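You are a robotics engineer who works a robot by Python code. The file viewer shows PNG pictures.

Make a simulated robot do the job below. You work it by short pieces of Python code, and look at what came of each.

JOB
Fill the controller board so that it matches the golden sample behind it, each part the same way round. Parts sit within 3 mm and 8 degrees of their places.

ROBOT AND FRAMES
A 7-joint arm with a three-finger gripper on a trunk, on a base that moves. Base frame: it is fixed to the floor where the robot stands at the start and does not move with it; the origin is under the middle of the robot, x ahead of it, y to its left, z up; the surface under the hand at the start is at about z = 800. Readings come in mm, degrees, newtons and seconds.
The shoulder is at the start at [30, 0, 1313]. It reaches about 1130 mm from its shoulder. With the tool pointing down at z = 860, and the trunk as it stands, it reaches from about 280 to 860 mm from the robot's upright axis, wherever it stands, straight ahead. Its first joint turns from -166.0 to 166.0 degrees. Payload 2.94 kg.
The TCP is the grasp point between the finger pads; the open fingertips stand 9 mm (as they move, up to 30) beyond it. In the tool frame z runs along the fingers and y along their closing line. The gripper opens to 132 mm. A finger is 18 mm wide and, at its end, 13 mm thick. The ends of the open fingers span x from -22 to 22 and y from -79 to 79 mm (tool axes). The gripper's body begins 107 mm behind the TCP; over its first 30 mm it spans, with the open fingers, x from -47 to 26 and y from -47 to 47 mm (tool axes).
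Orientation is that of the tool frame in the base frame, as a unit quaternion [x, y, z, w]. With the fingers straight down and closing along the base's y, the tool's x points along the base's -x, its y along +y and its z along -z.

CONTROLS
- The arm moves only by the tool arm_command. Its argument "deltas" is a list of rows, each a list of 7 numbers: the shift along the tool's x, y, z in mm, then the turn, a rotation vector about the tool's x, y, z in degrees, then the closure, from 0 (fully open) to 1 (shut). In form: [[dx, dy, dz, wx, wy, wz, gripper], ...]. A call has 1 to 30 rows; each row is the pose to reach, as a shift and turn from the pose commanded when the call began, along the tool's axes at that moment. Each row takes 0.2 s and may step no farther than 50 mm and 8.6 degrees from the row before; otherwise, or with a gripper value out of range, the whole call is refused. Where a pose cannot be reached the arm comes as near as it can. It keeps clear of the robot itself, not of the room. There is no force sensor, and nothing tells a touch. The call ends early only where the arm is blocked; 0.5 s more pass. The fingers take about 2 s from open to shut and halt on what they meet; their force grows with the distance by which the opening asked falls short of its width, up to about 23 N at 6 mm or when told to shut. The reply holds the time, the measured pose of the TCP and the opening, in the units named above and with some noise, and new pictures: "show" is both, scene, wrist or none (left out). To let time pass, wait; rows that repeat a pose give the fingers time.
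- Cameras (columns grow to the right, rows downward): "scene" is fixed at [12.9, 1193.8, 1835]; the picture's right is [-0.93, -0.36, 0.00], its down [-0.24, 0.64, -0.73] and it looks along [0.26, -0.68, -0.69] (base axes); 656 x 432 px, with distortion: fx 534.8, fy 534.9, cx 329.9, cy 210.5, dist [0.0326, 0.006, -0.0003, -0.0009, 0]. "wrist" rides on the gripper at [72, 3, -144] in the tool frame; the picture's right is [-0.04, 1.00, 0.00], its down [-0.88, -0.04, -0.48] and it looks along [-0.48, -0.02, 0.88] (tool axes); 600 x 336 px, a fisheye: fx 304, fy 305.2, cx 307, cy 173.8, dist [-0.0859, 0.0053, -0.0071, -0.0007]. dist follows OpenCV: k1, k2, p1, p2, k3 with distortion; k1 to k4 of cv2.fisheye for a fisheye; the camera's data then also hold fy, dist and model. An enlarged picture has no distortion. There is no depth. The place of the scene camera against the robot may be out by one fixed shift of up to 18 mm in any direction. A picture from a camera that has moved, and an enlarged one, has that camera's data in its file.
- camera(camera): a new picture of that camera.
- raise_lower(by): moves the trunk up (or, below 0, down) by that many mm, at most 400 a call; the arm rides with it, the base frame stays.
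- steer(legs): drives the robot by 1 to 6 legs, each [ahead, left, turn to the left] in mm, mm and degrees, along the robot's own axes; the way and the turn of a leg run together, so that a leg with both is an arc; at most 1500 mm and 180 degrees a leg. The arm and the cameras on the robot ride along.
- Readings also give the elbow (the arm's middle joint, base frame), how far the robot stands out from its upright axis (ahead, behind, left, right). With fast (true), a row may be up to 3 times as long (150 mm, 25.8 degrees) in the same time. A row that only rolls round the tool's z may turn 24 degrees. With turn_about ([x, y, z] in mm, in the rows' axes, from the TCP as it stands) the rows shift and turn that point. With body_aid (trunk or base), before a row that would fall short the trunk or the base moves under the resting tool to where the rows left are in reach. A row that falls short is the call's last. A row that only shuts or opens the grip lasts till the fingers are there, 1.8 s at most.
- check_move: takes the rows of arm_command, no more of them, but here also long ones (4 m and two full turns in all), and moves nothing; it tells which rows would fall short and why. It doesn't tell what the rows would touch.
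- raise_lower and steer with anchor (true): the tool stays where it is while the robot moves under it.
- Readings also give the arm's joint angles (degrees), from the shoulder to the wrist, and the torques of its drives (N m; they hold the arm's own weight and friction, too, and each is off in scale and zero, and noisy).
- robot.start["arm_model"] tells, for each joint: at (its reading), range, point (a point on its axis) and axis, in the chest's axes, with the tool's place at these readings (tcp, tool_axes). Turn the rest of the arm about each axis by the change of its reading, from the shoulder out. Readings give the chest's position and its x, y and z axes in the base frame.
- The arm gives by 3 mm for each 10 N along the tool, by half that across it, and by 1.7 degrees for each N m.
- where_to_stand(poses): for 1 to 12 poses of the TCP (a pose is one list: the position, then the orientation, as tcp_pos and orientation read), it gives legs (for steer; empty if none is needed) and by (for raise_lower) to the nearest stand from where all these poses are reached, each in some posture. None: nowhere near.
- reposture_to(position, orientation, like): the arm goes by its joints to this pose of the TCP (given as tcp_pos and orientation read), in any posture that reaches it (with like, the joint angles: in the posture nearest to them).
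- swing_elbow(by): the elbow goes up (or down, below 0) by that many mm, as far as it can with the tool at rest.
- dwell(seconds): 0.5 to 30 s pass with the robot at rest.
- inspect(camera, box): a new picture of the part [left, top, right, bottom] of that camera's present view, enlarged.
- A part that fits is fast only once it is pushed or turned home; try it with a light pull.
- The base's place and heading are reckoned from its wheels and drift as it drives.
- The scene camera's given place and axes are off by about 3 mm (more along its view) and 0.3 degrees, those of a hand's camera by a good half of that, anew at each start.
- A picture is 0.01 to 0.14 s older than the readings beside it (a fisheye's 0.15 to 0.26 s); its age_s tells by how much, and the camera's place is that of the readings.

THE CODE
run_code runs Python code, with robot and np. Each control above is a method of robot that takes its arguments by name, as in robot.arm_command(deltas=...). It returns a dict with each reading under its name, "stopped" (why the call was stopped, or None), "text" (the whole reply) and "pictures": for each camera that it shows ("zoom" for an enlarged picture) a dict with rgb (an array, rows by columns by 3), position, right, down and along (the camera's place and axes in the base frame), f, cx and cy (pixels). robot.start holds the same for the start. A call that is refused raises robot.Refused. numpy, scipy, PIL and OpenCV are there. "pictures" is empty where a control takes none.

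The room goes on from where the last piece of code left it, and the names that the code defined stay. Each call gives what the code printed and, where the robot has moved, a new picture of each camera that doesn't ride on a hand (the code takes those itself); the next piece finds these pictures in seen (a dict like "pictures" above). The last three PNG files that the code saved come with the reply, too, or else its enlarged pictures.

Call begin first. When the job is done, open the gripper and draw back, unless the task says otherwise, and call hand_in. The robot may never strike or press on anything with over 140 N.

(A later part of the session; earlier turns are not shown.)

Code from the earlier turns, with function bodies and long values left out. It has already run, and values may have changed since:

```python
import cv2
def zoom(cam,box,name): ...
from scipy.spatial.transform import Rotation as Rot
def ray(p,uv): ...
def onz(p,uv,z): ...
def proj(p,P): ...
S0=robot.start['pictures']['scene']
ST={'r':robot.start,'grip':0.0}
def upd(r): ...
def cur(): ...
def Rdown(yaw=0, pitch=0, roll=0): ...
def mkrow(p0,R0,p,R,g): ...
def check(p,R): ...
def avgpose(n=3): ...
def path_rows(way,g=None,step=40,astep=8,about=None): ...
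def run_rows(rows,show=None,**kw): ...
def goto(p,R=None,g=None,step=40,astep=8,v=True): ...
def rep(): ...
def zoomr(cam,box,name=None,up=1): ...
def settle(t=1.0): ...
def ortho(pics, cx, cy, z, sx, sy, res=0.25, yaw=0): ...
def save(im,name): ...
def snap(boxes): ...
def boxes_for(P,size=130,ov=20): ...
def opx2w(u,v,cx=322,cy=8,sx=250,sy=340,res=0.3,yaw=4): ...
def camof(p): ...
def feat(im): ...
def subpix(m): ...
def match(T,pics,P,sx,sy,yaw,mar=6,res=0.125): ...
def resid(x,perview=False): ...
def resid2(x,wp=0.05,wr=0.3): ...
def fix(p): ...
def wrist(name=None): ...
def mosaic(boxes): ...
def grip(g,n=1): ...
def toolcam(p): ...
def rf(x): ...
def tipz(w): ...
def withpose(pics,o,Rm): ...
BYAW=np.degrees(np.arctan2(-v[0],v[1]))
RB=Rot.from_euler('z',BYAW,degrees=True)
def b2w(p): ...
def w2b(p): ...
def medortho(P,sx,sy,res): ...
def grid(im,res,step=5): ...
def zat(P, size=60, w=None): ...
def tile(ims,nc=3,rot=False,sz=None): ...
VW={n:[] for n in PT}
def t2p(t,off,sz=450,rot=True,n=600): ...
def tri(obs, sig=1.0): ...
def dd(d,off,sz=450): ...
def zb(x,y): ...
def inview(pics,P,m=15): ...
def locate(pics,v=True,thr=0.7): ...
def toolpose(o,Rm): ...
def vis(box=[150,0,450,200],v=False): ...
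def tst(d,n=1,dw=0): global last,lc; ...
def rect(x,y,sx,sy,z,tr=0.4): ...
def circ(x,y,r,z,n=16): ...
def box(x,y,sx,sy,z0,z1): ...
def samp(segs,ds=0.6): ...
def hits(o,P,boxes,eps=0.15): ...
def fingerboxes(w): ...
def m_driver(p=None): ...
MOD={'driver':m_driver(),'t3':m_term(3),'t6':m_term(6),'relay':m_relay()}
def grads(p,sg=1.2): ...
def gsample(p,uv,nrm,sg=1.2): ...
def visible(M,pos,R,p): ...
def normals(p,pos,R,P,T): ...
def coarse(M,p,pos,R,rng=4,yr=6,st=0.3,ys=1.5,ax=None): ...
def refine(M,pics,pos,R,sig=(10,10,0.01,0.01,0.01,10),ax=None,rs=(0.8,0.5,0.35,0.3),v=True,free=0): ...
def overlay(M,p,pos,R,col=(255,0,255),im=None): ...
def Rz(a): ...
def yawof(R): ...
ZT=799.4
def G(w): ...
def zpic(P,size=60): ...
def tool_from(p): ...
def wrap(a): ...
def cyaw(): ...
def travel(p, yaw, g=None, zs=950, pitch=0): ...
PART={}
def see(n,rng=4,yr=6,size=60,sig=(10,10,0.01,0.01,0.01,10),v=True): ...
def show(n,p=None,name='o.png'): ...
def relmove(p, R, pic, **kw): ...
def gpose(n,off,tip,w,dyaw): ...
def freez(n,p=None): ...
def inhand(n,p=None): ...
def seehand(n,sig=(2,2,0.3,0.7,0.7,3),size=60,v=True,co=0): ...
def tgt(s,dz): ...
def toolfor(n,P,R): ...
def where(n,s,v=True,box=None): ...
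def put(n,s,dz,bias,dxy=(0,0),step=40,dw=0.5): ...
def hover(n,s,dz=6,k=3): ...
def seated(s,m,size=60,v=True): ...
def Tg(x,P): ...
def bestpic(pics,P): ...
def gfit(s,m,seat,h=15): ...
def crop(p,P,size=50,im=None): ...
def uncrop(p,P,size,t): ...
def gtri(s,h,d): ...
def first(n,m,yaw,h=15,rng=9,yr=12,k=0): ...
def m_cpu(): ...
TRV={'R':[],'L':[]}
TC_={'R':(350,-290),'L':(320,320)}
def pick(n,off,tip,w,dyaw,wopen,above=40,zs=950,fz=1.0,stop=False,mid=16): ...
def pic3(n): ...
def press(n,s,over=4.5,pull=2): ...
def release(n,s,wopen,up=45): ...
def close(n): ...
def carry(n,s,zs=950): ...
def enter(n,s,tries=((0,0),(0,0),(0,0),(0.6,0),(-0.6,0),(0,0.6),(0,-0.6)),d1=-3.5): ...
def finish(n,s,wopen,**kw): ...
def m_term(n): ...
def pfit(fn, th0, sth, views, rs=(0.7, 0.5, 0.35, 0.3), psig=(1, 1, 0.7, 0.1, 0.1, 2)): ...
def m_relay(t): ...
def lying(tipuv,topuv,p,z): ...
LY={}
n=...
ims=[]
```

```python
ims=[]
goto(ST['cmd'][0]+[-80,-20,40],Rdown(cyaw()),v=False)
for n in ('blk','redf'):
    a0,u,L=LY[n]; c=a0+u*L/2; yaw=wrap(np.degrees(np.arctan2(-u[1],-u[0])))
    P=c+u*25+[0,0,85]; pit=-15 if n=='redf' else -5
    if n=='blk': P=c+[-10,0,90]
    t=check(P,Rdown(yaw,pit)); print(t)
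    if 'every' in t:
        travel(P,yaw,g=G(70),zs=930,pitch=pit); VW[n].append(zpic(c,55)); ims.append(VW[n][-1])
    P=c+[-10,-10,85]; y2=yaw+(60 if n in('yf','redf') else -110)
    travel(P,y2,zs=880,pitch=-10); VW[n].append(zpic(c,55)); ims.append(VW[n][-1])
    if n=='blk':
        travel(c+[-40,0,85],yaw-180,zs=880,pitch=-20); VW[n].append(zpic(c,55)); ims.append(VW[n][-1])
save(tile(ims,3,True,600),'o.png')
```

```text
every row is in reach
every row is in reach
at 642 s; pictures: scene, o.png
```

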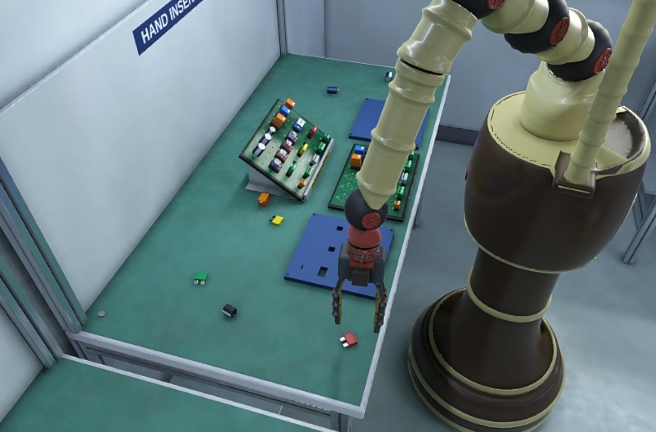

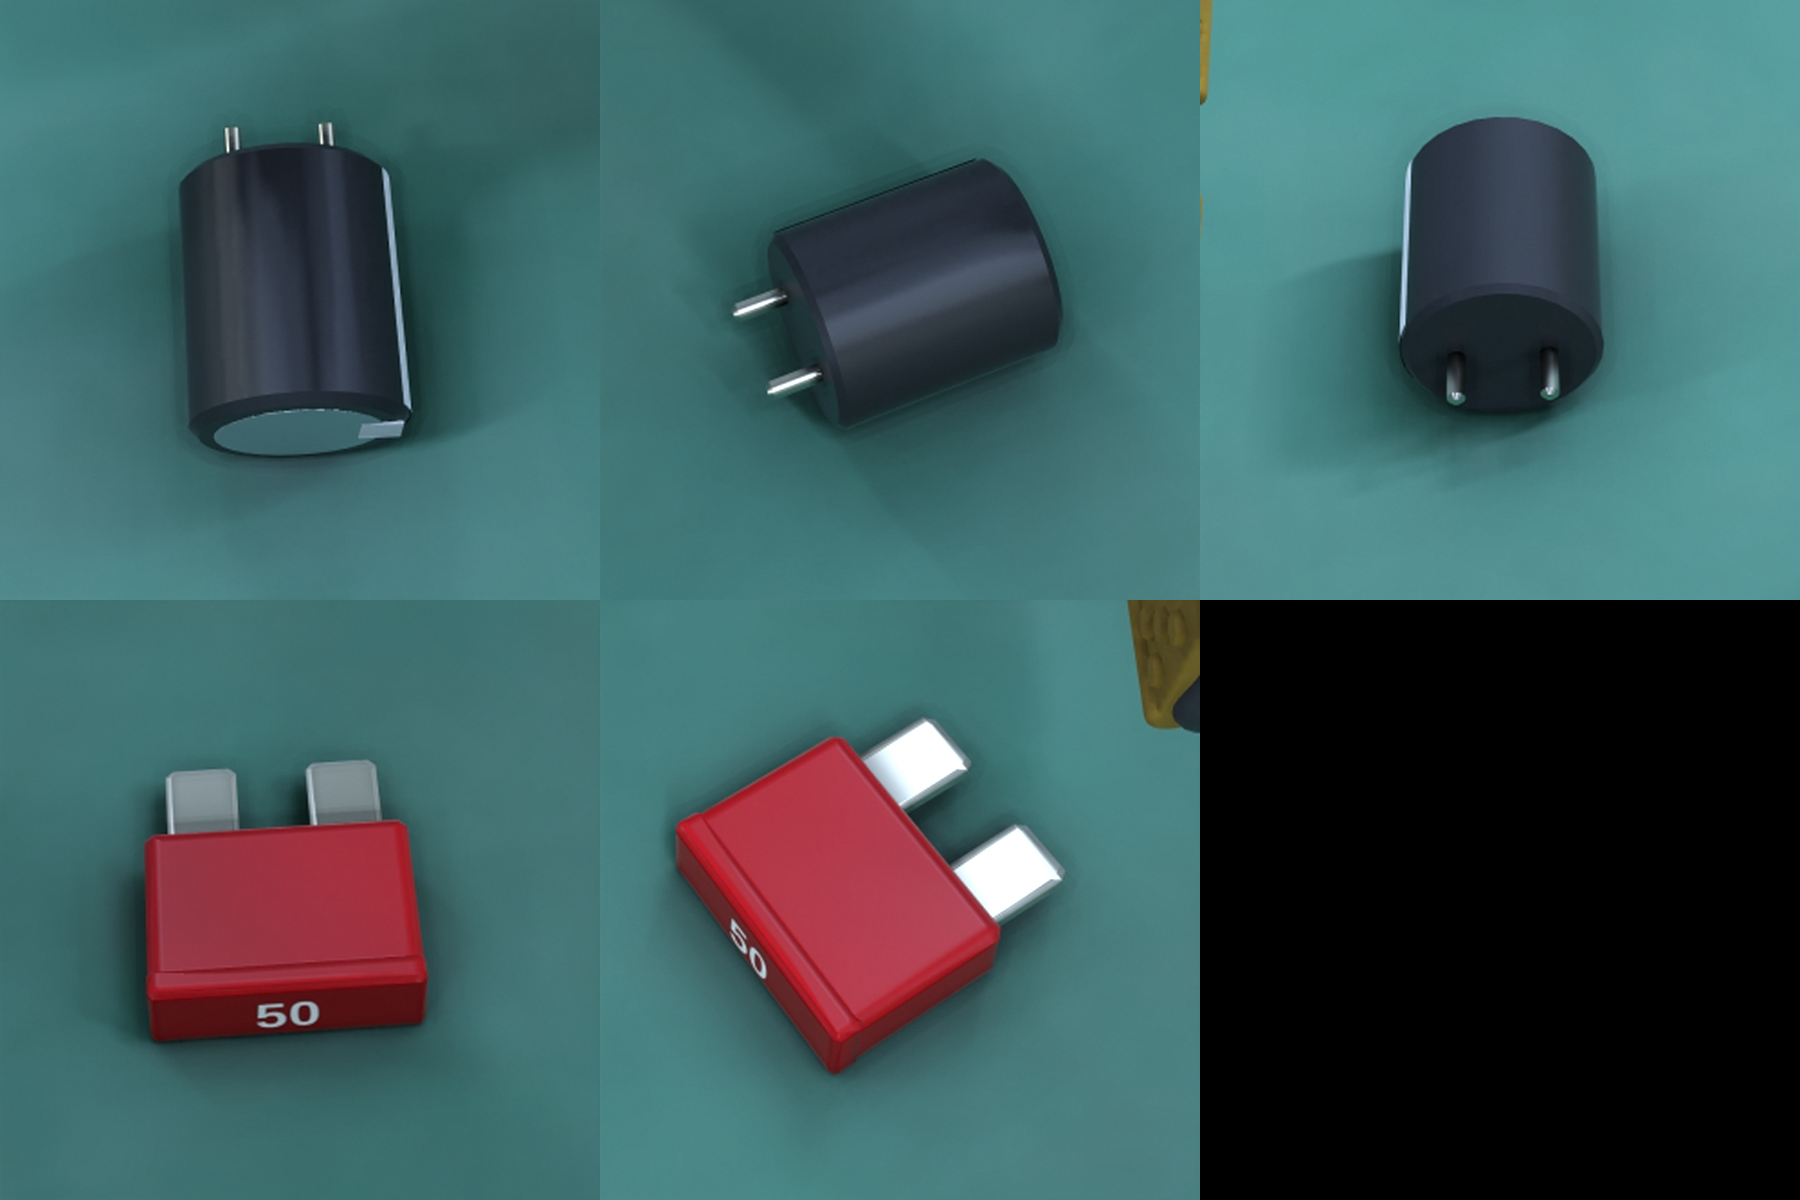

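```python
import itertools
def cbox(x,y,sx,sy,z0,z1,c):
    cen=np.array([x,y,(z0+z1)/2]); h=np.array([sx,sy,z1-z0])/2; N=[];d=[];S=[]
    for i in range(3):
        for s in (-1,1):
            n=np.zeros(3);n[i]=s;N.append(n);d.append(h[i]+n@cen)
    for k in range(3):
        i,j=[a for a in range(3) if a!=k]
        for si in (-1,1):
            for sj in (-1,1):
                n=np.zeros(3);n[i]=si;n[j]=sj;N.append(n/2**.5);d.append((h[i]+h[j]-c+n@cen)/2**.5)
                for (ci,cj) in ((c,0),(0,c)):
                    a=np.zeros(3);a[i]=si*(h[i]-ci);a[j]=sj*(h[j]-cj);b=a.copy();a[k]=-(h[k]-c-0.2);b[k]=h[k]-c-0.2
                    if h[k]>1.5: S.append((cen+a,cen+b))
    return (np.array(N),np.array(d)),S
def ccyl(x,y,r,z0,z1,c,n=48):
    t=np.arange(n)*2*np.pi/n; tm=t+np.pi/n; k=np.cos(np.pi/n); e=np.stack([np.cos(tm),np.sin(tm),0*tm],1); cen=np.array([x,y,0])
    N=np.r_[e,[[0,0,1],[0,0,-1]],(e+[0,0,k])/2**.5,(e-[0,0,k])/2**.5]
    d=np.r_[r*k+e@cen,z1,-z0,(r*k+k*(z1-c)+e@cen)/2**.5,(r*k-k*(z0+c)+e@cen)/2**.5]
    S=[((x+r*np.cos(a),y+r*np.sin(a),z0+c+0.2),(x+r*np.cos(a),y+r*np.sin(a),z1-c-0.2)) for a in t]
    if r>2:
        for rr,z in ((r-c,z0),(r,z0+c),(r,z1-c),(r-c,z1)): S+=circ(x,y,rr,z,n)
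    else: S+=circ(x,y,r-c,z0,n)
    return (N,d),S
def mkvis(bodies,eps=0.04):
    def vis(oc,P):
        m=np.ones(len(P),bool); D=oc-P
        for N,d in bodies:
            g=P@N.T-d; own=abs(g.max(1))<2e-3; nd=D@N.T; nd=np.where(abs(nd)<1e-9,1e-9,nd); t=-(g+eps)/nd
            tn=np.where(nd<0,t,-1e9).max(1); tf=np.where(nd>0,t,1e9).min(1); hit=tn<tf
            m&=~(hit&(own|(tf>0)))
        return m
    return vis
def m_fuse(t):
    W,T,zb_,H,c,lw,lh,bw,by,bt=t
    B=[cbox(0,0,T,W,zb_,H-1,c),cbox(0,0,T+lw,W+lw,H-lh,H,c*0.7),cbox(0,by,bt,bw,0,zb_+2,0.6),cbox(0,-by,bt,bw,0,zb_+2,0.6)]
    return dict(segs=sum([b[1] for b in B],[]),boxes=[],vis=mkvis([b[0] for b in B]))
def m_cap(t):
    r,zb_,H,c,rd,sa,pr,t0,t1,tw=t
    B=[ccyl(0,0,r,zb_,H,c),ccyl(0,5,pr,0,zb_+1,0.3,12),ccyl(0,-5,pr,0,zb_+1,0.3,12)]
    s=sum([b[1] for b in B],[])+[g for i,g in enumerate(circ(0,0,rd,H+0.15,36)) if not 7<=i<=10]
    for a in (-sa,sa): 
        x,y=(r+0.1)*np.sin(np.radians(a)),(r+0.1)*np.cos(np.radians(a)); s.append(((x,y,zb_+c+0.5),(x,y,H-c-0.5)))
    s+=rect(0,(t0+t1)/2,tw,t1-t0,H+0.2,0.2)
    return dict(segs=s,boxes=[],vis=mkvis([b[0] for b in B]))
def Rlie(u,roll=0):
    z=np.array([u[0],u[1],0.]);z/=np.linalg.norm(z);x=np.array([0,0,1.]);return Rot.from_matrix(np.stack([x,np.cross(z,x),z],1))*Rz(roll)
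thf=[29,9,10,30,1,0.5,3,8,8,2]; vs=[]
for n in ('yf','redf','gf'):
    a0,u,L=LY[n]; R=Rlie(u); pos=a0+u*0.5
    for p in VW[n][1:]:
        q,Rq,sc=coarse(m_fuse(thf),p,pos,R,4,6,0.3,1.5); vs.append((p,q,Rq)); print(n,q,sc)
    PART[n]=dict(m='fuse',pos=q,R=Rq,h=17)
THF,pp=pfit(m_fuse,thf,[0.6,0.6,1,1,0.4,0.4,0.5,0.5,0.3,0.4],vs,psig=(1,1,0.6,0.5,0.5,2),rs=(1,0.7,0.5,0.35,0.3))
MOD['fuse']=m_fuse(THF)
ims=[overlay(MOD['fuse'],v[0],*q) for v,q in zip(vs,pp)]
save(tile(ims,3,True),'o.png')
a0,u,L=LY['blk']; thc=[11,7,33,1,9,25,0.8,6.5,10.8,4.5]; vs=[]
for p in VW['blk'][1:]:
    q,Rq,sc=coarse(m_cap(thc),p,a0+[0,0,1],Rlie(u),4,6,0.3,1.5); vs.append((p,q,Rq)); print(q,sc,Rq.apply([0,1,0]))
save(tile([overlay(m_cap(thc),*v) for v in vs],3,True),'o2.png')
```

```text
yf [546.77 265.43 803.9 ] 3.3690434457998633
yf [549.17 263.93 803.9 ] 3.5132895701434457
redf [233.59 569.02 803.9 ] 3.152687348204957
redf [233.29 569.02 803.9 ] 3.01199638332
gf [616.5  533.01 803.9 ] 3.1249190701242266
Traceback (most recent call last):
  File "code51", line 29, in pfit
    x=least_squares(fr,x,x_scale=np.minimum(sig,1),max_nfev=15).x
      ~~~~~~~~~~~~~^^^^^^^^^^^^^^^^^^^^^^^^^^^^^^^^^^^^^^^^^^^^
  File "code51", line 28, in fr
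    def fr(x): e=f(x); return np.r_[np.sign(e)*np.sqrt(np.log1p(e**2))*0.5,x/sig]
                 ~^^^
  File "code51", line 26, in f
    q,Rq=ps(x,i); out.append(((proj(views[i][0],q+Rq.apply(pts(x,i,ns)[0][ok]))-U)*nr).sum(1)*w/0.15)
                                                           ~~~^^^^^^^^
  File "code51", line 9, in pts
    j=np.repeat(np.arange(len(S)),ns); t=np.concatenate([(np.arange(n)+0.5)/n for n in ns])
ValueError: operands could not be broadcast together with shape (80,) (72,)
at 642 s; pictures: none, as the robot has not moved
```

```python
def cbox(x,y,sx,sy,z0,z1,c,skip=()):
    cen=np.array([x,y,(z0+z1)/2]); h=np.array([sx,sy,z1-z0])/2; N=[];d=[];S=[]
    for i in range(3):
        for s in (-1,1):
            n=np.zeros(3);n[i]=s;N.append(n);d.append(h[i]+n@cen)
    for k in range(3):
        i,j=[a for a in range(3) if a!=k]
        for si in (-1,1):
            for sj in (-1,1):
                n=np.zeros(3);n[i]=si;n[j]=sj;N.append(n/2**.5);d.append((h[i]+h[j]-c+n@cen)/2**.5)
                for (ci,cj) in ((c,0),(0,c)):
                    a=np.zeros(3);a[i]=si*(h[i]-ci);a[j]=sj*(h[j]-cj);b=a.copy();a[k]=-(h[k]-c-0.2);b[k]=h[k]-c-0.2
                    if k not in skip: S.append((cen+a,cen+b))
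    return (np.array(N),np.array(d)),S
def m_fuse(t):
    W,T,zb_,H,c,lw,lh,bw,by,bt=t
    B=[cbox(0,0,T,W,zb_,H-1,c),cbox(0,0,T+lw,W+lw,H-lh,H,c*0.7,(2,)),cbox(0,by,bt,bw,0,zb_+2,0.6,(0,)),cbox(0,-by,bt,bw,0,zb_+2,0.6,(0,))]
    return dict(segs=sum([b[1] for b in B],[]),boxes=[],vis=mkvis([b[0] for b in B]))
THF,pp=pfit(m_fuse,thf,[0.6,0.6,1,1,0.4,0.4,0.5,0.5,0.3,0.4],vs,psig=(1,1,0.6,0.5,0.5,2),rs=(1,0.7,0.5,0.35,0.3))
MOD['fuse']=m_fuse(THF)
for q,Rq in pp: print(q,Rq.apply([0,0,1]),Rq.apply([0,1,0]))
ims=[overlay(MOD['fuse'],v[0],*q) for v,q in zip(vs,pp)]
save(tile(ims,3,True),'o.png')
a0,u,L=LY['blk']; thc=[11,7,33,1,9,25,0.8,6.5,10.8,4.5]; vs=[]
for p in VW['blk'][1:]:
    q,Rq,sc=coarse(m_cap(thc),p,a0+[0,0,1],Rlie(u),4,6,0.3,1.5); vs.append((p,q,Rq)); print(q,sc,Rq.apply([0,1,0]))
save(tile([overlay(m_cap(thc),*v) for v in vs],3,True),'o2.png')
```

```text
theta [28.75  9.05 10.7  31.62  1.01  0.33  3.13  7.92  7.96  1.58] med 0.039044931936634344
[547.6  265.5  804.56] [-0.99  0.1  -0.01] [0.1  0.99 0.  ]
[550.75 264.05 803.32] [-0.99  0.1  -0.01] [0.1  0.99 0.  ]
[233.86 569.34 804.54] [-0.71 -0.7  -0.01] [-0.7   0.71 -0.  ]
[233.48 569.05 804.11] [-0.7  -0.71  0.01] [-0.71  0.7  -0.01]
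[616.41 533.77 803.85] [ 0.27 -0.96  0.01] [-0.96 -0.27 -0.  ]
[485.47 586.05 810.4 ] 2.5308437648915807 [-0.21 -0.98  0.  ]
[484.27 585.75 810.4 ] 1.9272520108378925 [-0.23 -0.97  0.  ]
[485.47 586.95 810.4 ] 2.8280576266632544 [-0.23 -0.97  0.  ]
at 642 s; pictures: o.png, o2.png
```

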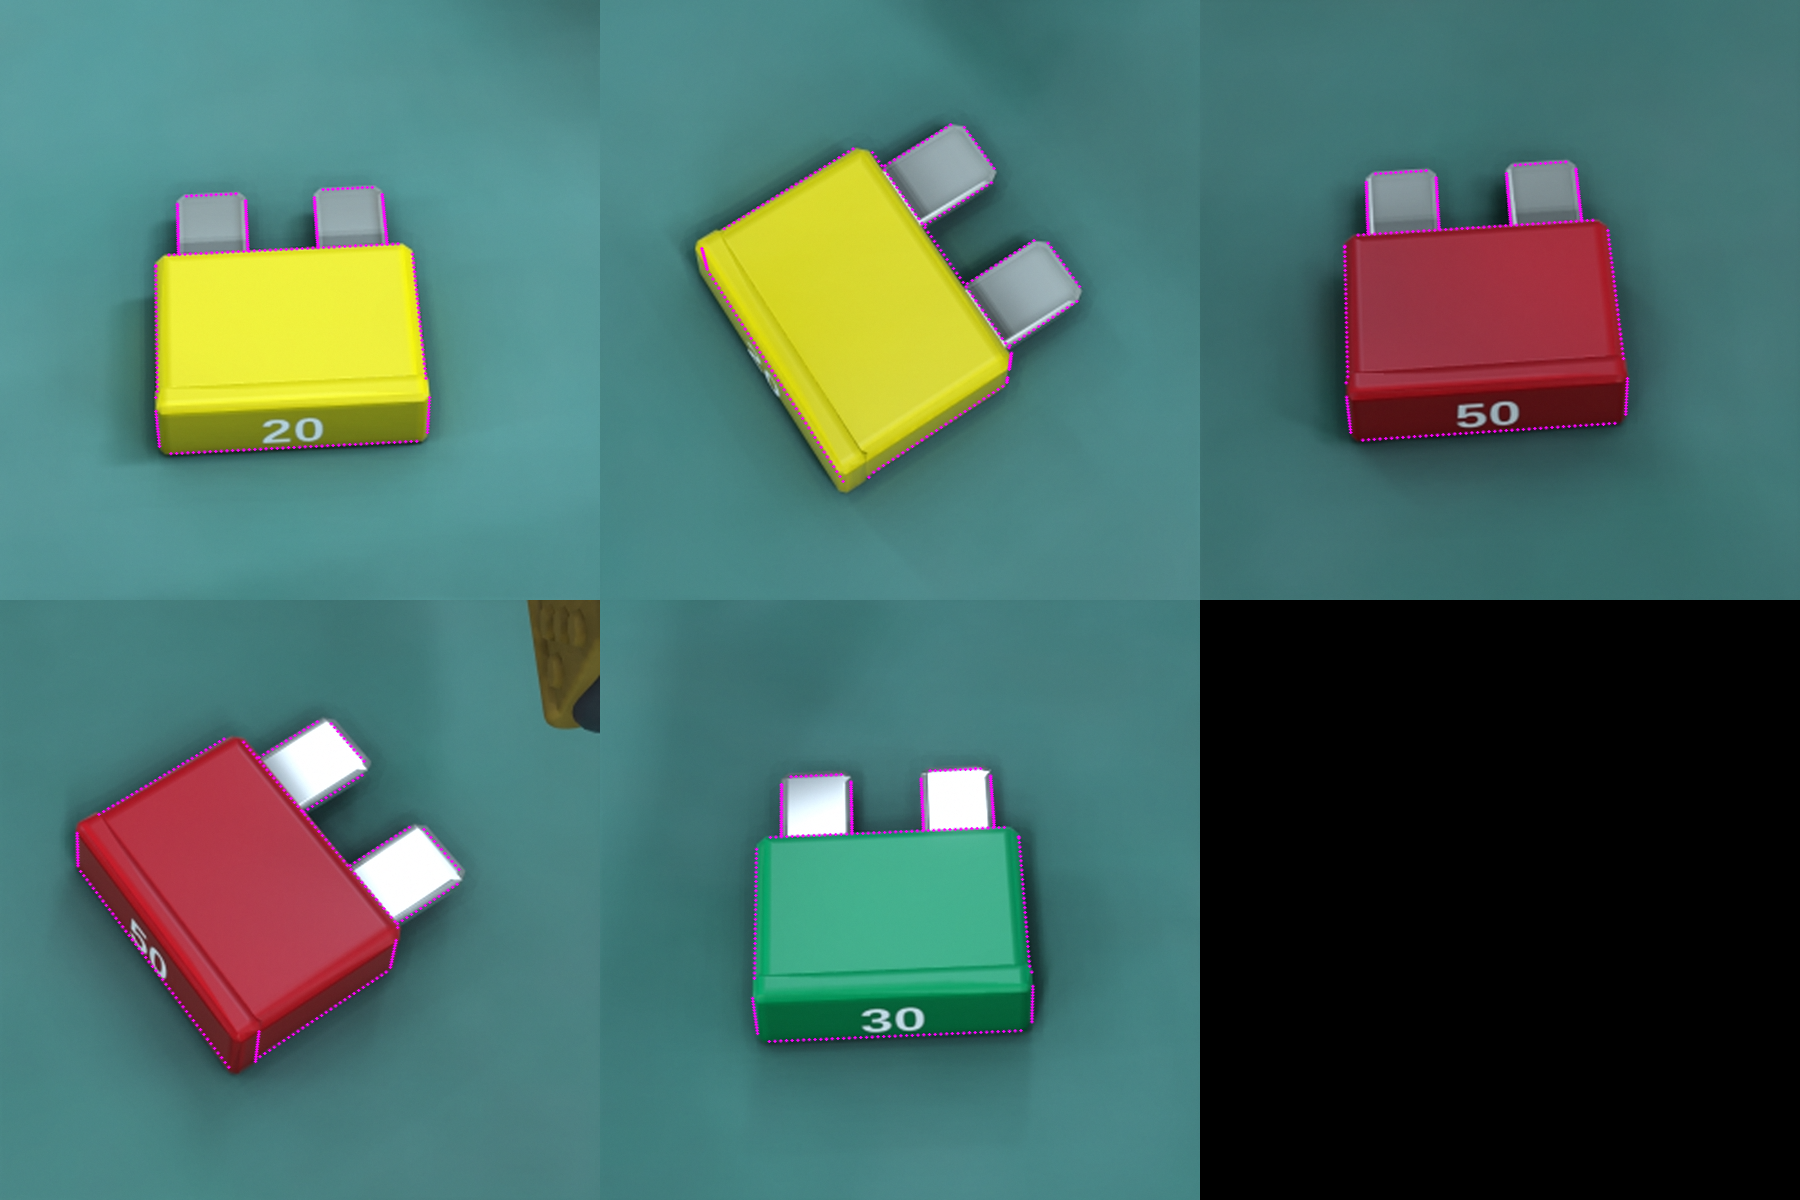

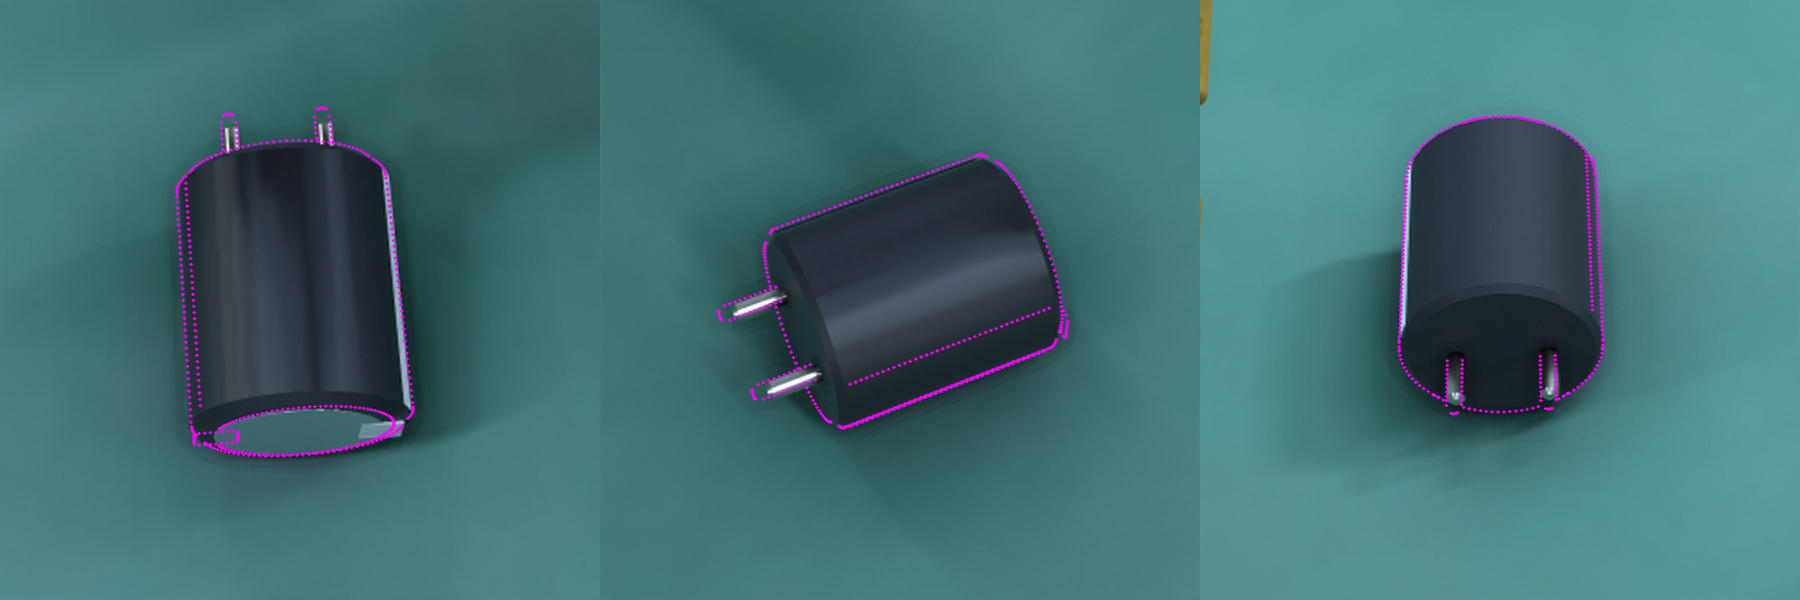

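```python
thf=[29,9,11.5,32,1,0.4,3,8,8,1.6]; vs=[]
for n in ('yf','redf','gf'):
    a=PART[n]
    for p in VW[n][1:]:
        q,Rq,sc=coarse(m_fuse(thf),p,a['pos'],a['R'],4,3,0.2,1.5); vs.append((p,q,Rq)); print(n,q,sc)
THF,pp=pfit(m_fuse,thf,[0.3,0.4,1,1,0.3,0.3,0.5,0.3,0.2,0.3],vs,psig=(1,1,0.6,0.3,0.3,2),rs=(1,0.7,0.5,0.35,0.3))
MOD['fuse']=m_fuse(THF)
for q,Rq in pp: print(q,Rq.apply([0,0,1]),Rq.apply([0,1,0]))
save(tile([overlay(MOD['fuse'],v[0],*q) for v,q in zip(vs,pp)],3,True),'o.png')
a0,u,L=LY['blk']; thc=[11,5.5,31.5,1,8.8,22,0.75,6.2,10.8,5]; vs=[]
for p in VW['blk'][1:]:
    q,Rq,sc=coarse(m_cap(thc),p,a0+[0,0,1],Rlie(u,180),4,6,0.3,1.5); vs.append((p,q,Rq)); print(q,sc,Rq.apply([0,1,0]))
THK,pp=pfit(m_cap,thc,[0.3,1,1,0.3,0.5,5,0.2,0.5,0.5,1],vs,psig=(1,1,0.6,3,0.8,2),rs=(1,0.7,0.5,0.35,0.3))
MOD['capk']=m_cap(THK)
for q,Rq in pp: print(q,Rq.apply([0,0,1]),Rq.apply([0,1,0]))
PART['blk']=dict(m='capk',pos=pp[0][0],R=pp[0][1],h=17)
save(tile([overlay(MOD['capk'],v[0],*q) for v,q in zip(vs,pp)],3,True),'o2.png')
```

```text
yf [548.37 265.33 803.9 ] 3.7787886554173156
yf [550.77 263.73 803.9 ] 3.707778290931701
redf [234.49 570.02 803.9 ] 3.572503938800997
redf [233.69 569.22 803.9 ] 3.2569753609642493
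gf [616.1  534.41 803.9 ] 3.1926657866778982
theta [28.89  8.56 10.9  32.4   1.1   0.17  3.3   7.94  7.97  1.24] med 0.036390197687148504
[548.31 265.41 804.09] [-0.99  0.1  -0.  ] [0.1  0.99 0.  ]
[550.55 263.84 804.13] [-0.99  0.1  -0.  ] [0.1  0.99 0.  ]
[234.35 569.82 804.14] [-0.71 -0.7  -0.01] [-0.7   0.71 -0.  ]
[233.87 569.62 803.83] [-0.71 -0.71 -0.  ] [-0.71  0.71 -0.  ]
[616.18 534.55 803.2 ] [ 0.27 -0.96  0.01] [-0.96 -0.27  0.  ]
[486.97 586.05 810.4 ] 3.066382007328413 [ 0.23  0.97 -0.  ]
[485.77 585.45 810.4 ] 2.2668744260240845 [ 0.23  0.97 -0.  ]
[486.67 586.65 810.4 ] 3.112232775955507 [ 0.23  0.97 -0.  ]
theta [10.95  5.72 31.61  1.04  8.61 25.53  0.47  5.9  10.11  5.56] med 0.04821181891106931
[487.06 586.19 810.7 ] [ 0.97 -0.23 -0.  ] [0.23 0.97 0.  ]
[485.86 585.58 809.69] [ 0.97 -0.23  0.  ] [ 0.23  0.97 -0.01]
[486.55 586.53 810.83] [ 0.97 -0.22 -0.01] [0.22 0.97 0.  ]
at 642 s; pictures: o.png, o2.png
```

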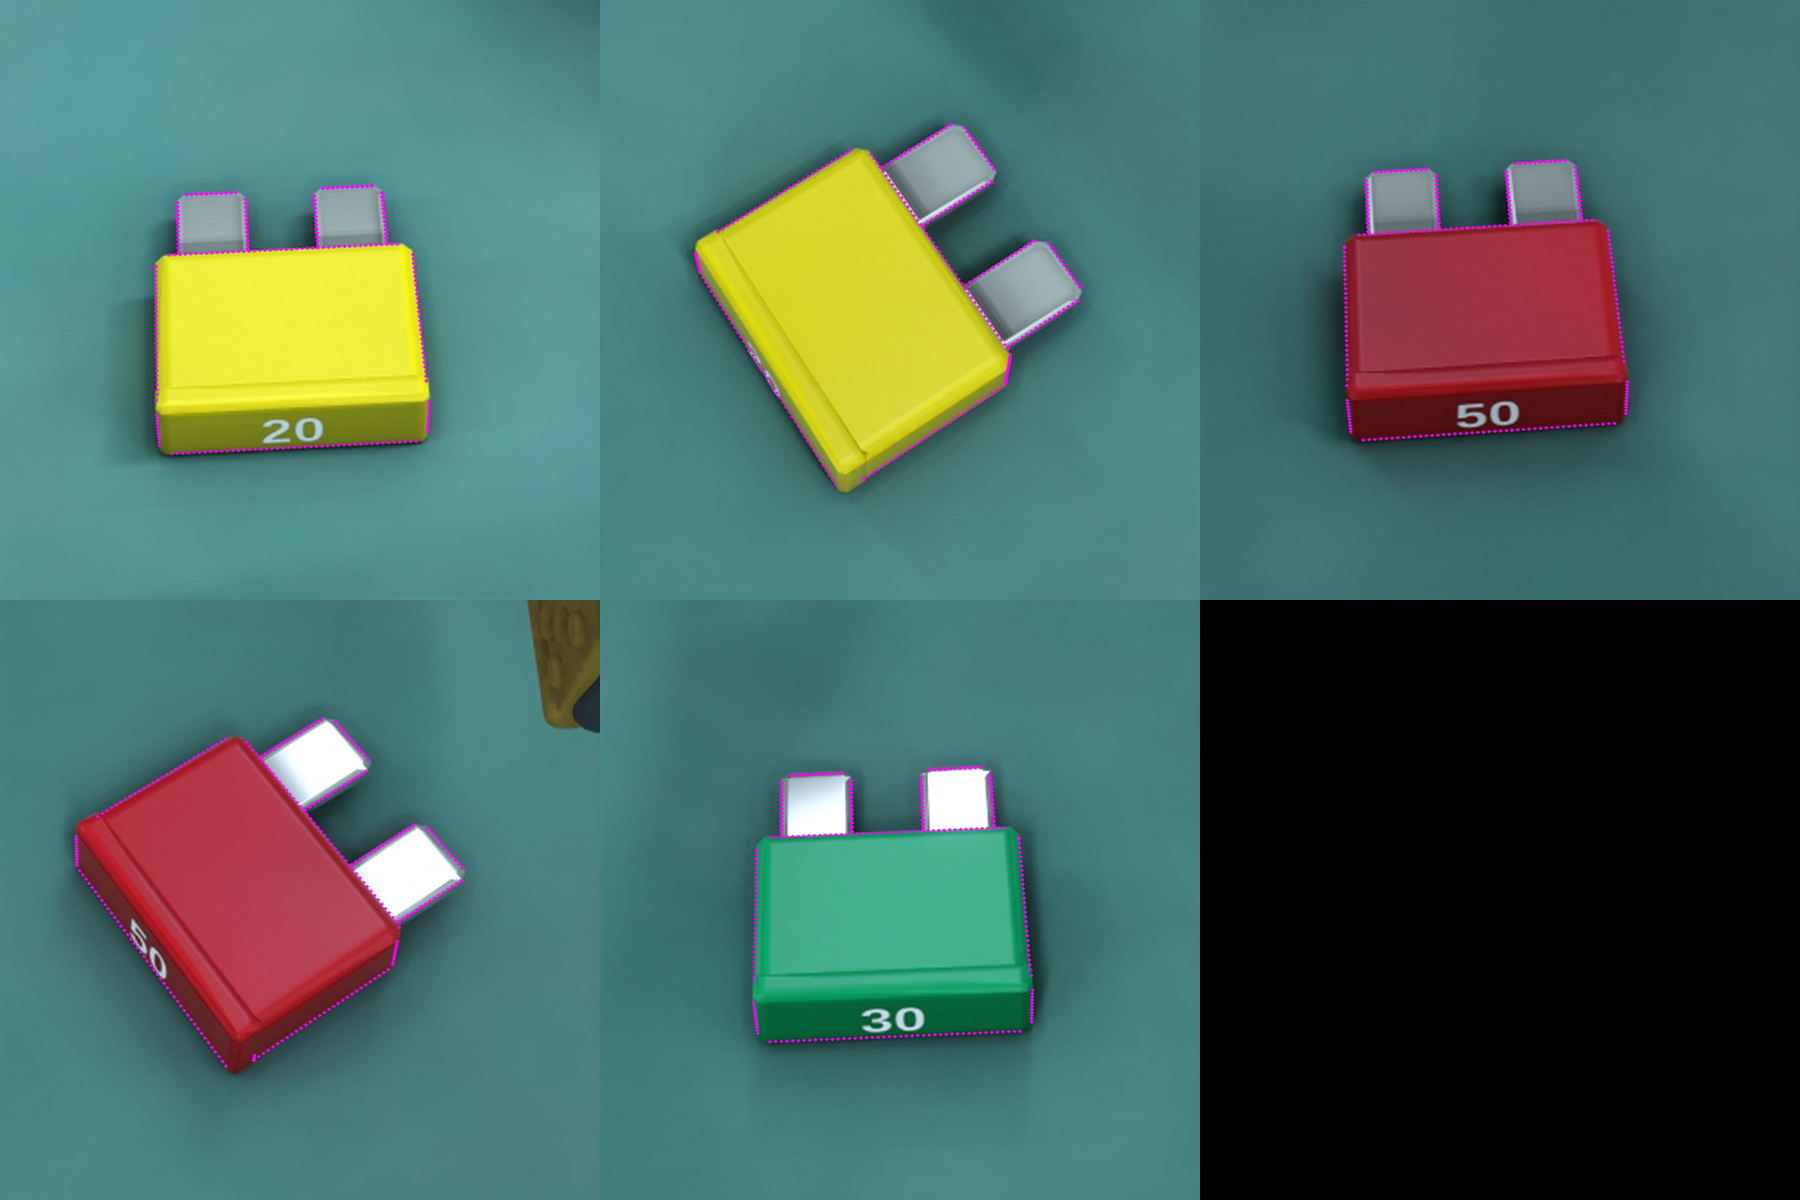

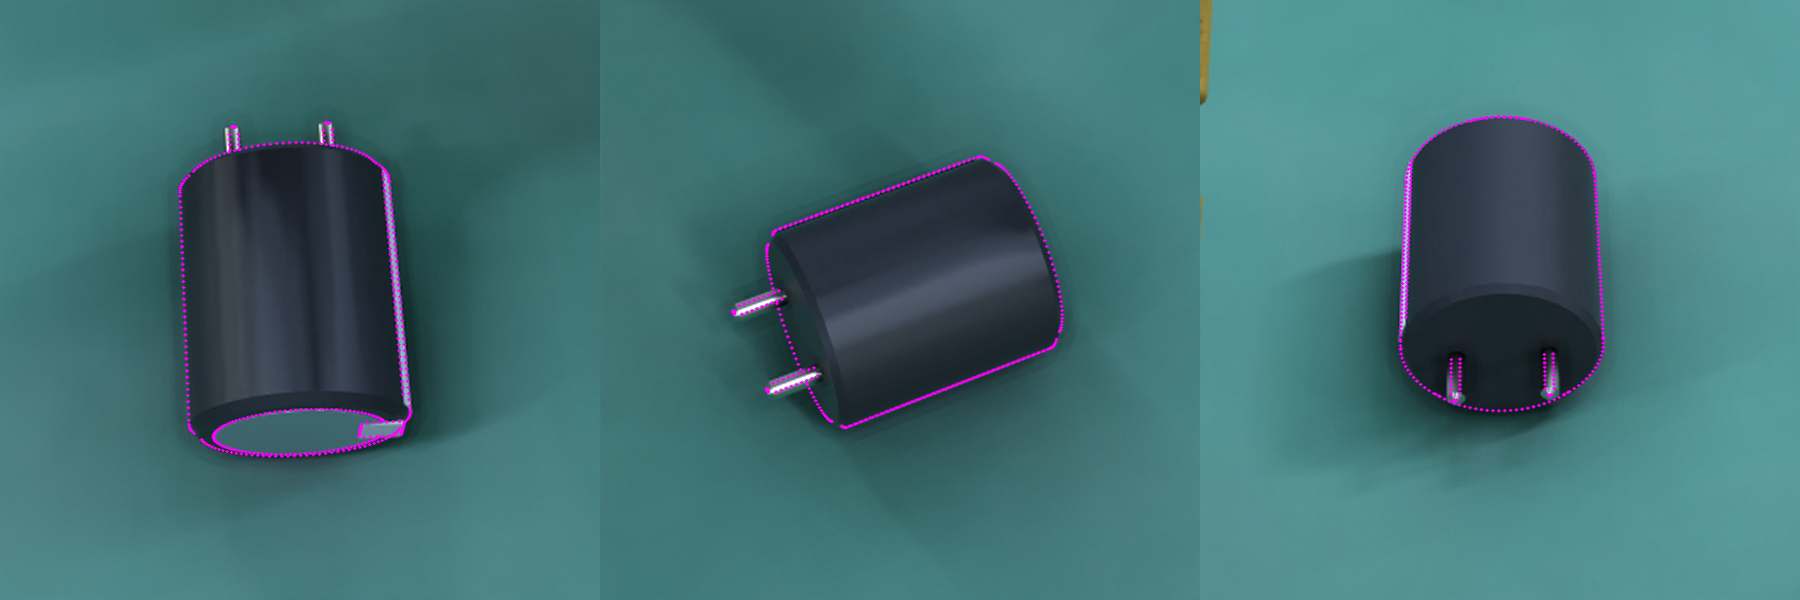

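```python
def virt(pics,c,sx,sy,res=0.2,z=813):
    o=pics[0]['position']; im=ortho(pics,c[0],c[1],z,sx,sy,res,BYAW); H,W=im.shape[:2]; f=(o[2]-z)/res
    p=dict(rgb=im,position=o,right=RB.apply([0,-1,0]),down=RB.apply([-1,0,0]),along=np.array([0,0,-1.]),f=f,cx=0,cy=0,fixed=True)
    uv=proj(p,[c[0],c[1],z])[0]; p['cx'],p['cy']=(W-1)/2-uv[0],(H-1)/2-uv[1]; return p
LAY={'L':[(0,1,'f'),(0,0,'f'),(0,-1,'f'),(1,1,'t6'),(1,0,'t6'),(1,-1,'d'),(2,1,'cpu'),(2,0,'r'),(2,-1,'r'),(3,1,'c')],
'R':[(0,1,'t3'),(0,0,'t3'),(0,-1,'t6'),(1,1,'d'),(1,0,'d'),(1,-1,'d'),(2,1,'r'),(2,0,'c'),(2,-1,'c')]}
SZ0=dict(f=(2.8,25.2),t6=(7.2,29.2),t3=(7.2,14),d=(23.2,19),cpu=(19,31.2),r=(16.4,16.2),c=(3.2,13.2))
def m_tray(k):
    ty=sorted({t for _,_,t in LAY[k]})
    def fn(th):
        px,py,ox,sx,sy=th[:5]; s=rect(ox,0,sx,sy,0,2); sz=dict(zip(ty,np.reshape(th[5:],(-1,2))))
        for i,j,t in LAY[k]: s+=rect(i*px,j*py,*sz[t],0,0.5)
        return dict(segs=s,boxes=[])
    return fn,np.r_[53.5,78,80,229.5,234.5,np.concatenate([SZ0[t] for t in ty])],ty
TRAY={}
for k,p0 in (('L',(243.8,316)),('R',(287.1,-297.2))):
    fn,th,ty=m_tray(k); vs=[]
    for v in TRV[k]:
        p=virt(v,TC_[k],280,270); q,Rq,sc=coarse(fn(th),p,np.r_[p0,813.5],RB,3,0,0.4,1); vs.append((p,q,Rq))
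    t,pp=pfit(fn,th,[0.5]*len(th),vs,psig=(1,1,1.5,0.15,0.15,0.3),rs=(1,0.6,0.4))
    for q,Rq in pp: print(k,q,(RB.inv()*Rq).as_rotvec(degrees=True))
    print(dict(zip(ty,t[5:].reshape(-1,2))))
    MOD['tray'+k]=fn(t); TRAY[k]=dict(th=t,pos=np.mean([q for q,_ in pp],0),R=RB)
    save(cv2.resize(overlay(fn(t),vs[1][0],*pp[1]),None,fx=0.7,fy=0.7,interpolation=cv2.INTER_AREA),'t%s.png'%k)
def slot(k,i,j): T=TRAY[k]; return T['pos']+T['R'].apply([i*T['th'][0],j*T['th'][1],0])
for j in (1,0,-1):
    for th_ in (5,):
        R=Rdown(184,90-th_); P=slot('L',0,j)+[0,0,25]-R.apply([0,0,27]); print(P,check(P,R))
```

```text
theta [ 53.5   78.41  79.88 229.38 234.36   3.4   12.05  19.05  29.51  22.44  19.03   2.95  25.23  16.77  16.14   6.2   28.32] med 0.0371995431246333
L [243.64 316.65 812.43] [ 0.28  0.06 -0.05]
L [244.06 314.66 811.73] [ 0.14 -0.03 -0.03]
L [244.35 314.   812.62] [ 0.07 -0.19 -0.05]
{'c': array([ 3.4 , 12.05]), 'cpu': array([19.05, 29.51]), 'd': array([22.44, 19.03]), 'f': array([ 2.95, 25.23]), 'r': array([16.77, 16.14]), 't6': array([ 6.2 , 28.32])}
theta [ 53.48  78.12  79.84 229.5  233.94   3.25  12.63  22.38  19.03  16.83  16.07   7.22  14.08   7.37  30.11] med 0.05853545550027632
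R [ 287.32 -297.05  812.78] [-0.33 -0.01 -0.08]
R [ 288.11 -298.14  811.88] [-0.18 -0.08 -0.03]
R [ 288.96 -297.72  812.7 ] [-0.05 -0.03 -0.07]
{'c': array([ 3.25, 12.63]), 'd': array([22.38, 19.03]), 'r': array([16.83, 16.07]), 't3': array([ 7.22, 14.08]), 't6': array([ 7.37, 30.11])}
[211.62 391.44 839.61] would fall short: row 1 (row 1: the arm would meet the robot's body; short by 30.0 mm and 23.0 degrees; the last pose is in reach with the trunk moved by -350.0 mm; with body_aid the robot looks for a place from which the rows are in reach)
[217.19 313.22 839.61] would fall short: row 1 (row 1: the arm would meet the robot's body; short by 22.0 mm and 11.0 degrees; another posture of the arm reaches the last pose; with body_aid the robot looks for a place from which the rows are in reach)
[222.75 235.01 839.61] every row is in reach
at 642 s; pictures: scene, tL.png, tR.png
```

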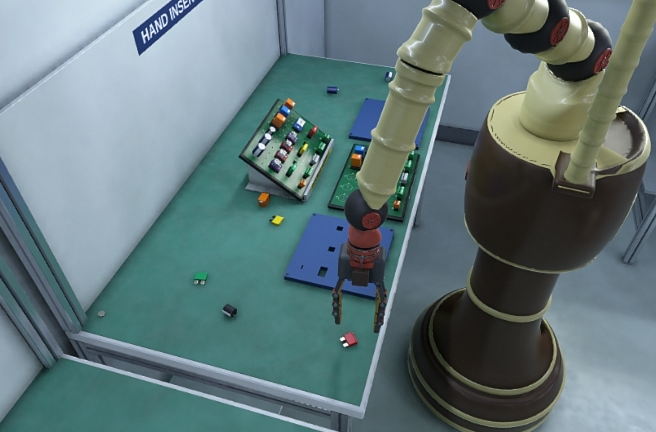

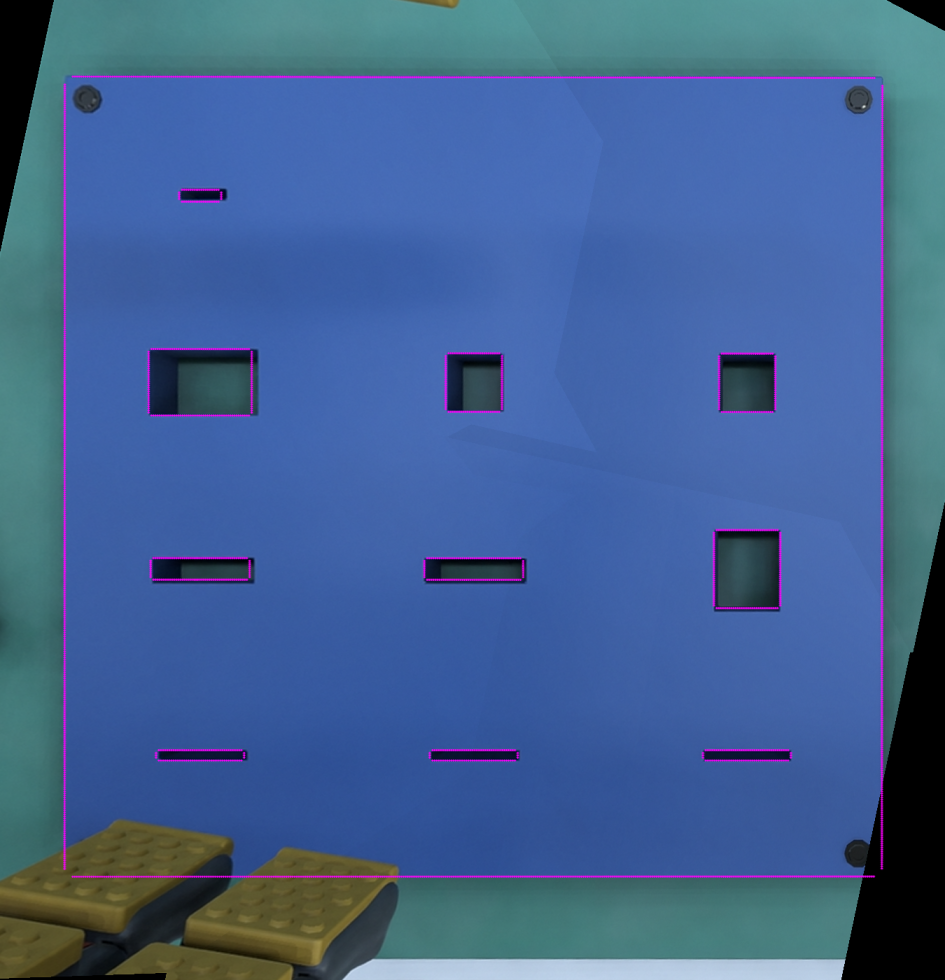

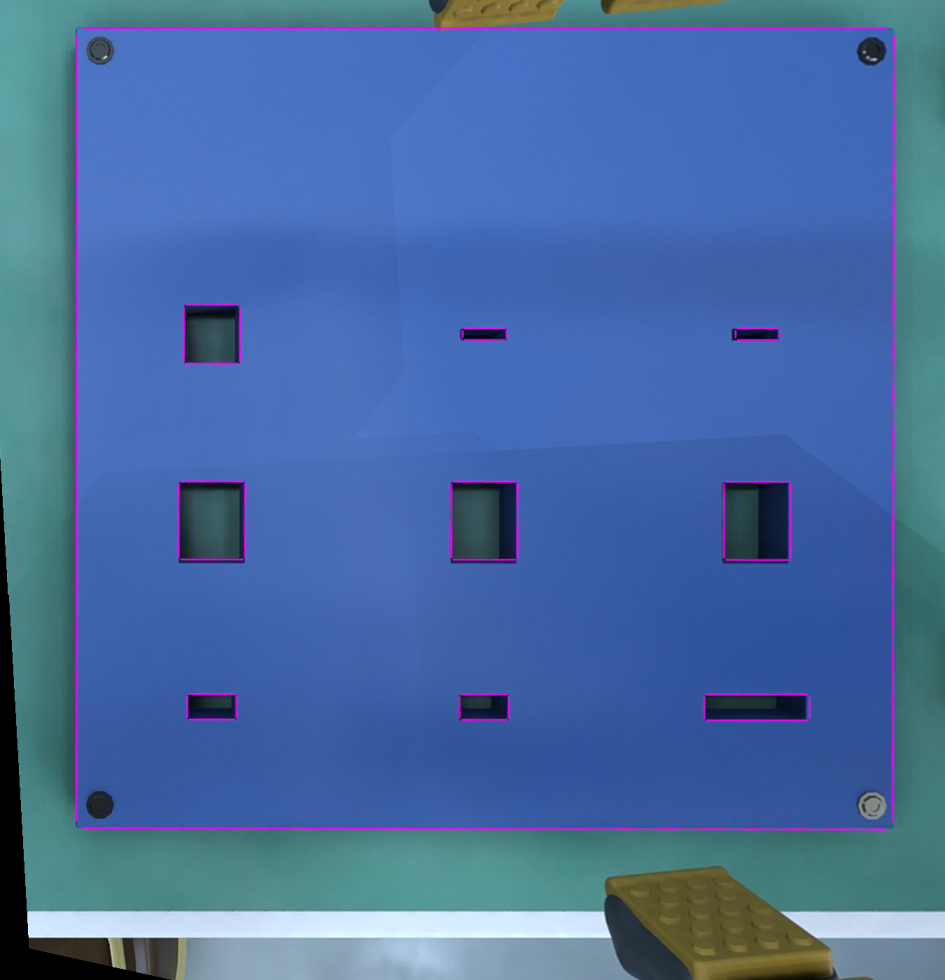

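```python
SZ0=dict(f=(2.9,25.2),t6=(7.2,29.3),t3=(7.2,14.1),d=(23.2,19),cpu=(19,31.2),r=(16.8,16.2),c=(3.2,13.2))
for k,p0 in (('L',(244,315.3)),('R',(288,-297.6))):
    fn,th,ty=m_tray(k); th[:5]=[53.5,78,79.9,229.5,234]; M=fn(th); qs=[]
    for v in TRV[k]:
        p=virt(v,TC_[k],280,270); q,Rq,sc=coarse(M,p,np.r_[p0,812.3],RB,3,0,0.25,1); q,Rq=refine(M,[p],q,Rq,(3,3,2,0.2,0.2,0.5)); qs.append(q); print(q)
    MOD['tray'+k]=M; TRAY[k]=dict(th=th,pos=np.mean(qs,0),R=RB)
def checkpath(way):
    p0,R0=ST['cmd']; pa,Ra=p0,R0; rows=[]
    for p,R in way: rows.append(mkrow(p0,R0,p,R,ST['grip']))
    return robot.check_move(deltas=rows)['text']
def tiltpath(S,yaw,pit,h=25):
    R=Rdown(yaw,pit); P=S+[0,0,h]-R.apply([0,0,27])
    return [(S+[0,0,150],Rdown(yaw-45)),(S+[0,0,150],Rdown(yaw)),(P+[0,0,110],Rdown(yaw,pit/2)),(P+[0,0,70],R),(P+[0,0,-8],R),(P+[-15,0,0],R),(P+[-40,0,30],R),(P+[10,-10,0],R)]
for i,j,yaw,pit in ((0,1,184,85),(0,0,184,85),(0,-1,184,85),(2,0,184,76),(2,0,160,76),(2,-1,160,76)):
    print(i,j,yaw,checkpath(tiltpath(slot('L',i,j),yaw,pit)))
for uv in ((655,431),(655,300),(560,431)): print(onz(S0,uv,0))
```

```text
fit n 2548/2550 med 0.091 d [ 0.13 -0.12  0.28  0.41  0.12 -0.03]
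[243.63 316.43 812.58]
fit n 2432/2550 med 0.057 d [ 0.04  0.04 -0.54  0.4   0.01 -0.01]
[244.04 314.34 811.76]
fit n 2519/2550 med 0.068 d [-0.19  0.12  0.72  0.14 -0.06 -0.03]
[244.31 313.92 813.02]
fit n 2234/2360 med 0.056 d [-0.01  0.38  0.33 -0.41 -0.09 -0.08]
[ 287.24 -296.97  812.63]
fit n 2360/2360 med 0.052 d [ 0.01 -0.05 -0.58 -0.14 -0.15 -0.03]
[ 288.01 -298.15  811.72]
fit n 2235/2360 med 0.063 d [-0.14  0.35 -0.01 -0.28 -0.17 -0.1 ]
[ 288.86 -297.5   812.29]
0 1 184 would fall short: row 4, 5, 6, 7, 8 (row 4: the arm would meet the robot's body; short by 10.0 mm and 11.0 degrees; the last pose is in reach with the trunk moved by -100.0 mm; with body_aid the robot looks for a place from which the rows are in reach)
0 0 184 would fall short: row 5, 6, 7, 8 (row 5: the arm would meet the robot's body; short by 58.0 mm and 0.0 degrees; another posture of the arm reaches the last pose; with body_aid the robot looks for a place from which the rows are in reach)
0 -1 184 would fall short: row 7, 8 (row 7: the arm would meet the robot's body; short by 42.0 mm and 0.0 degrees; another posture of the arm reaches the last pose; with body_aid the robot looks for a place from which the rows are in reach)
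2 0 184 every row is in reach
2 0 160 every row is in reach
2 -1 160 every row is in reach
[-734.58   16.09    0.  ]
[-768.41 -590.45    0.  ]
[-434.27  135.28    0.  ]
at 642 s; pictures: scene
```

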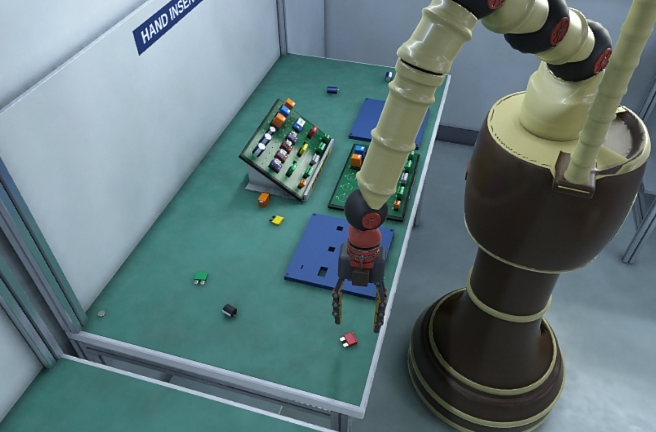

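```python
def BX(): b=ST['r']['robot x, y, heading']; return np.array(b[:2],float)
def travel(p,yaw,g=None,zs=950,pitch=0):
    p=np.array(p,float); p0,R0=ST['cmd']; bx=BX(); q1=lambda P:np.degrees(np.arctan2(P[1]-bx[1],P[0]-bx[0]))
    rel0=wrap(cyaw()-q1(p0)); rel1=wrap(yaw-q1(p))
    assert abs(rel1)<168,('wrist',rel1)
    way=[]; z=max(zs,p[2])
    if p0[2]<z-1: way.append((np.r_[p0[:2],z],R0))
    z0=max(p0[2],z)
    Rt0=Rdown(cyaw()).inv()*R0; rv=(Rt0.inv()*Rot.from_euler('y',pitch,degrees=True)).as_rotvec()
    n=int(max(1,np.ceil(np.linalg.norm((p-p0)[:2])/40),np.ceil(np.hypot(rel1-rel0+q1(p)-q1(p0),np.degrees(np.linalg.norm(rv)))/7.5)))
    for i in range(1,n+1):
        t=i/n; P=np.r_[p0[:2]+(p-p0)[:2]*t,z0+(z-z0)*t]
        way.append((P,Rdown(q1(P)+rel0+(rel1-rel0)*t)*Rt0*Rot.from_rotvec(rv*t)))
    if p[2]<z-1: way.append((p,way[-1][1]))
    r=run_rows(path_rows(way,g,45,8.4)); settle(0.8); return r
travel([150,480,1000],200,pitch=-25,g=G(100)); wrist('w.png')
def lpose(n,sc,th,w,clr=0.7):
    a=PART[n]; u=a['R'].apply([0,0,1]); u[2]=0; u/=np.linalg.norm(u); yaw=np.degrees(np.arctan2(-u[1],-u[0])); R=Rdown(yaw,-th)
    c=a['pos']+u*sc; c[2]=a['pos'][2]-a['r']+clr+22*np.sin(np.radians(abs(th)))
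    return c-R.apply([0,0,tipz(w)]),R,yaw
def lpick(n,sc,th,w,wopen,zs=950,rng=5,sig=(10,10,0.01,0.01,0.01,10),above=45,mid=14,clr=0.7):
    a=PART[n]; a['w']=w; a['pos'][2]=ZT+a['r']
    P,R,yaw=lpose(n,sc,th,w,clr); ap=-R.apply([0,0,1])
    travel(P+ap*above,yaw,g=G(wopen),zs=zs,pitch=-th); p=see(n,rng,4,v=False,sig=sig); fzs=[freez(n)[2]]
    P,R,_=lpose(n,sc,th,w,clr); relmove(P+ap*mid,R,p); p=see(n,2.5,3,v=False,sig=sig); fzs.append(freez(n)[2])
    P,R,_=lpose(n,sc,th,w,clr); relmove(P,R,p,step=6); p=see(n,2.5,3,v=False,sig=sig); d=freez(n); fzs.append(d[2])
    P,R,_=lpose(n,sc,th,w,clr); e=R.inv().apply(tool_from(p)[0]-P)
    if max(abs(e))>1.0:
        relmove(P,R,p); p=see(n,2.5,3,v=False,sig=sig); d=freez(n); fzs.append(d[2]); P,R,_=lpose(n,sc,th,w,clr); e=R.inv().apply(tool_from(p)[0]-P)
    print(n,a['pos'],'grasp err',e,'freez',np.array(fzs)); a['pos']=a['pos']+d*0.6
    print('pre',inhand(n)); a['pre']=overlay(MOD[a['m']],p,a['pos'],a['R']); save(tile([p['rgb'],a['pre']],2,True),'o.png')
for n,k in (('yf',1),('redf',1),('gf',1)):
    a=PART[n]; q,Rq,sc=coarse(MOD['fuse'],VW[n][k],a['pos'],a['R'],3,3); a['pos'],a['R']=refine(MOD['fuse'],[VW[n][k]],q,Rq,v=False); a['r']=4.5
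lpick('redf',30,4,29,42)
```

```text
redf [234.19 568.68 803.9 ] grasp err [-0.53 -0.16 -0.26] freez [ 0.51 -0.03  0.14]
pre (array([-29.67,   0.05,  29.84]), array([  0.17, -86.31,  -0.17]))
at 656 s; pictures: scene, w.png, o.png
```

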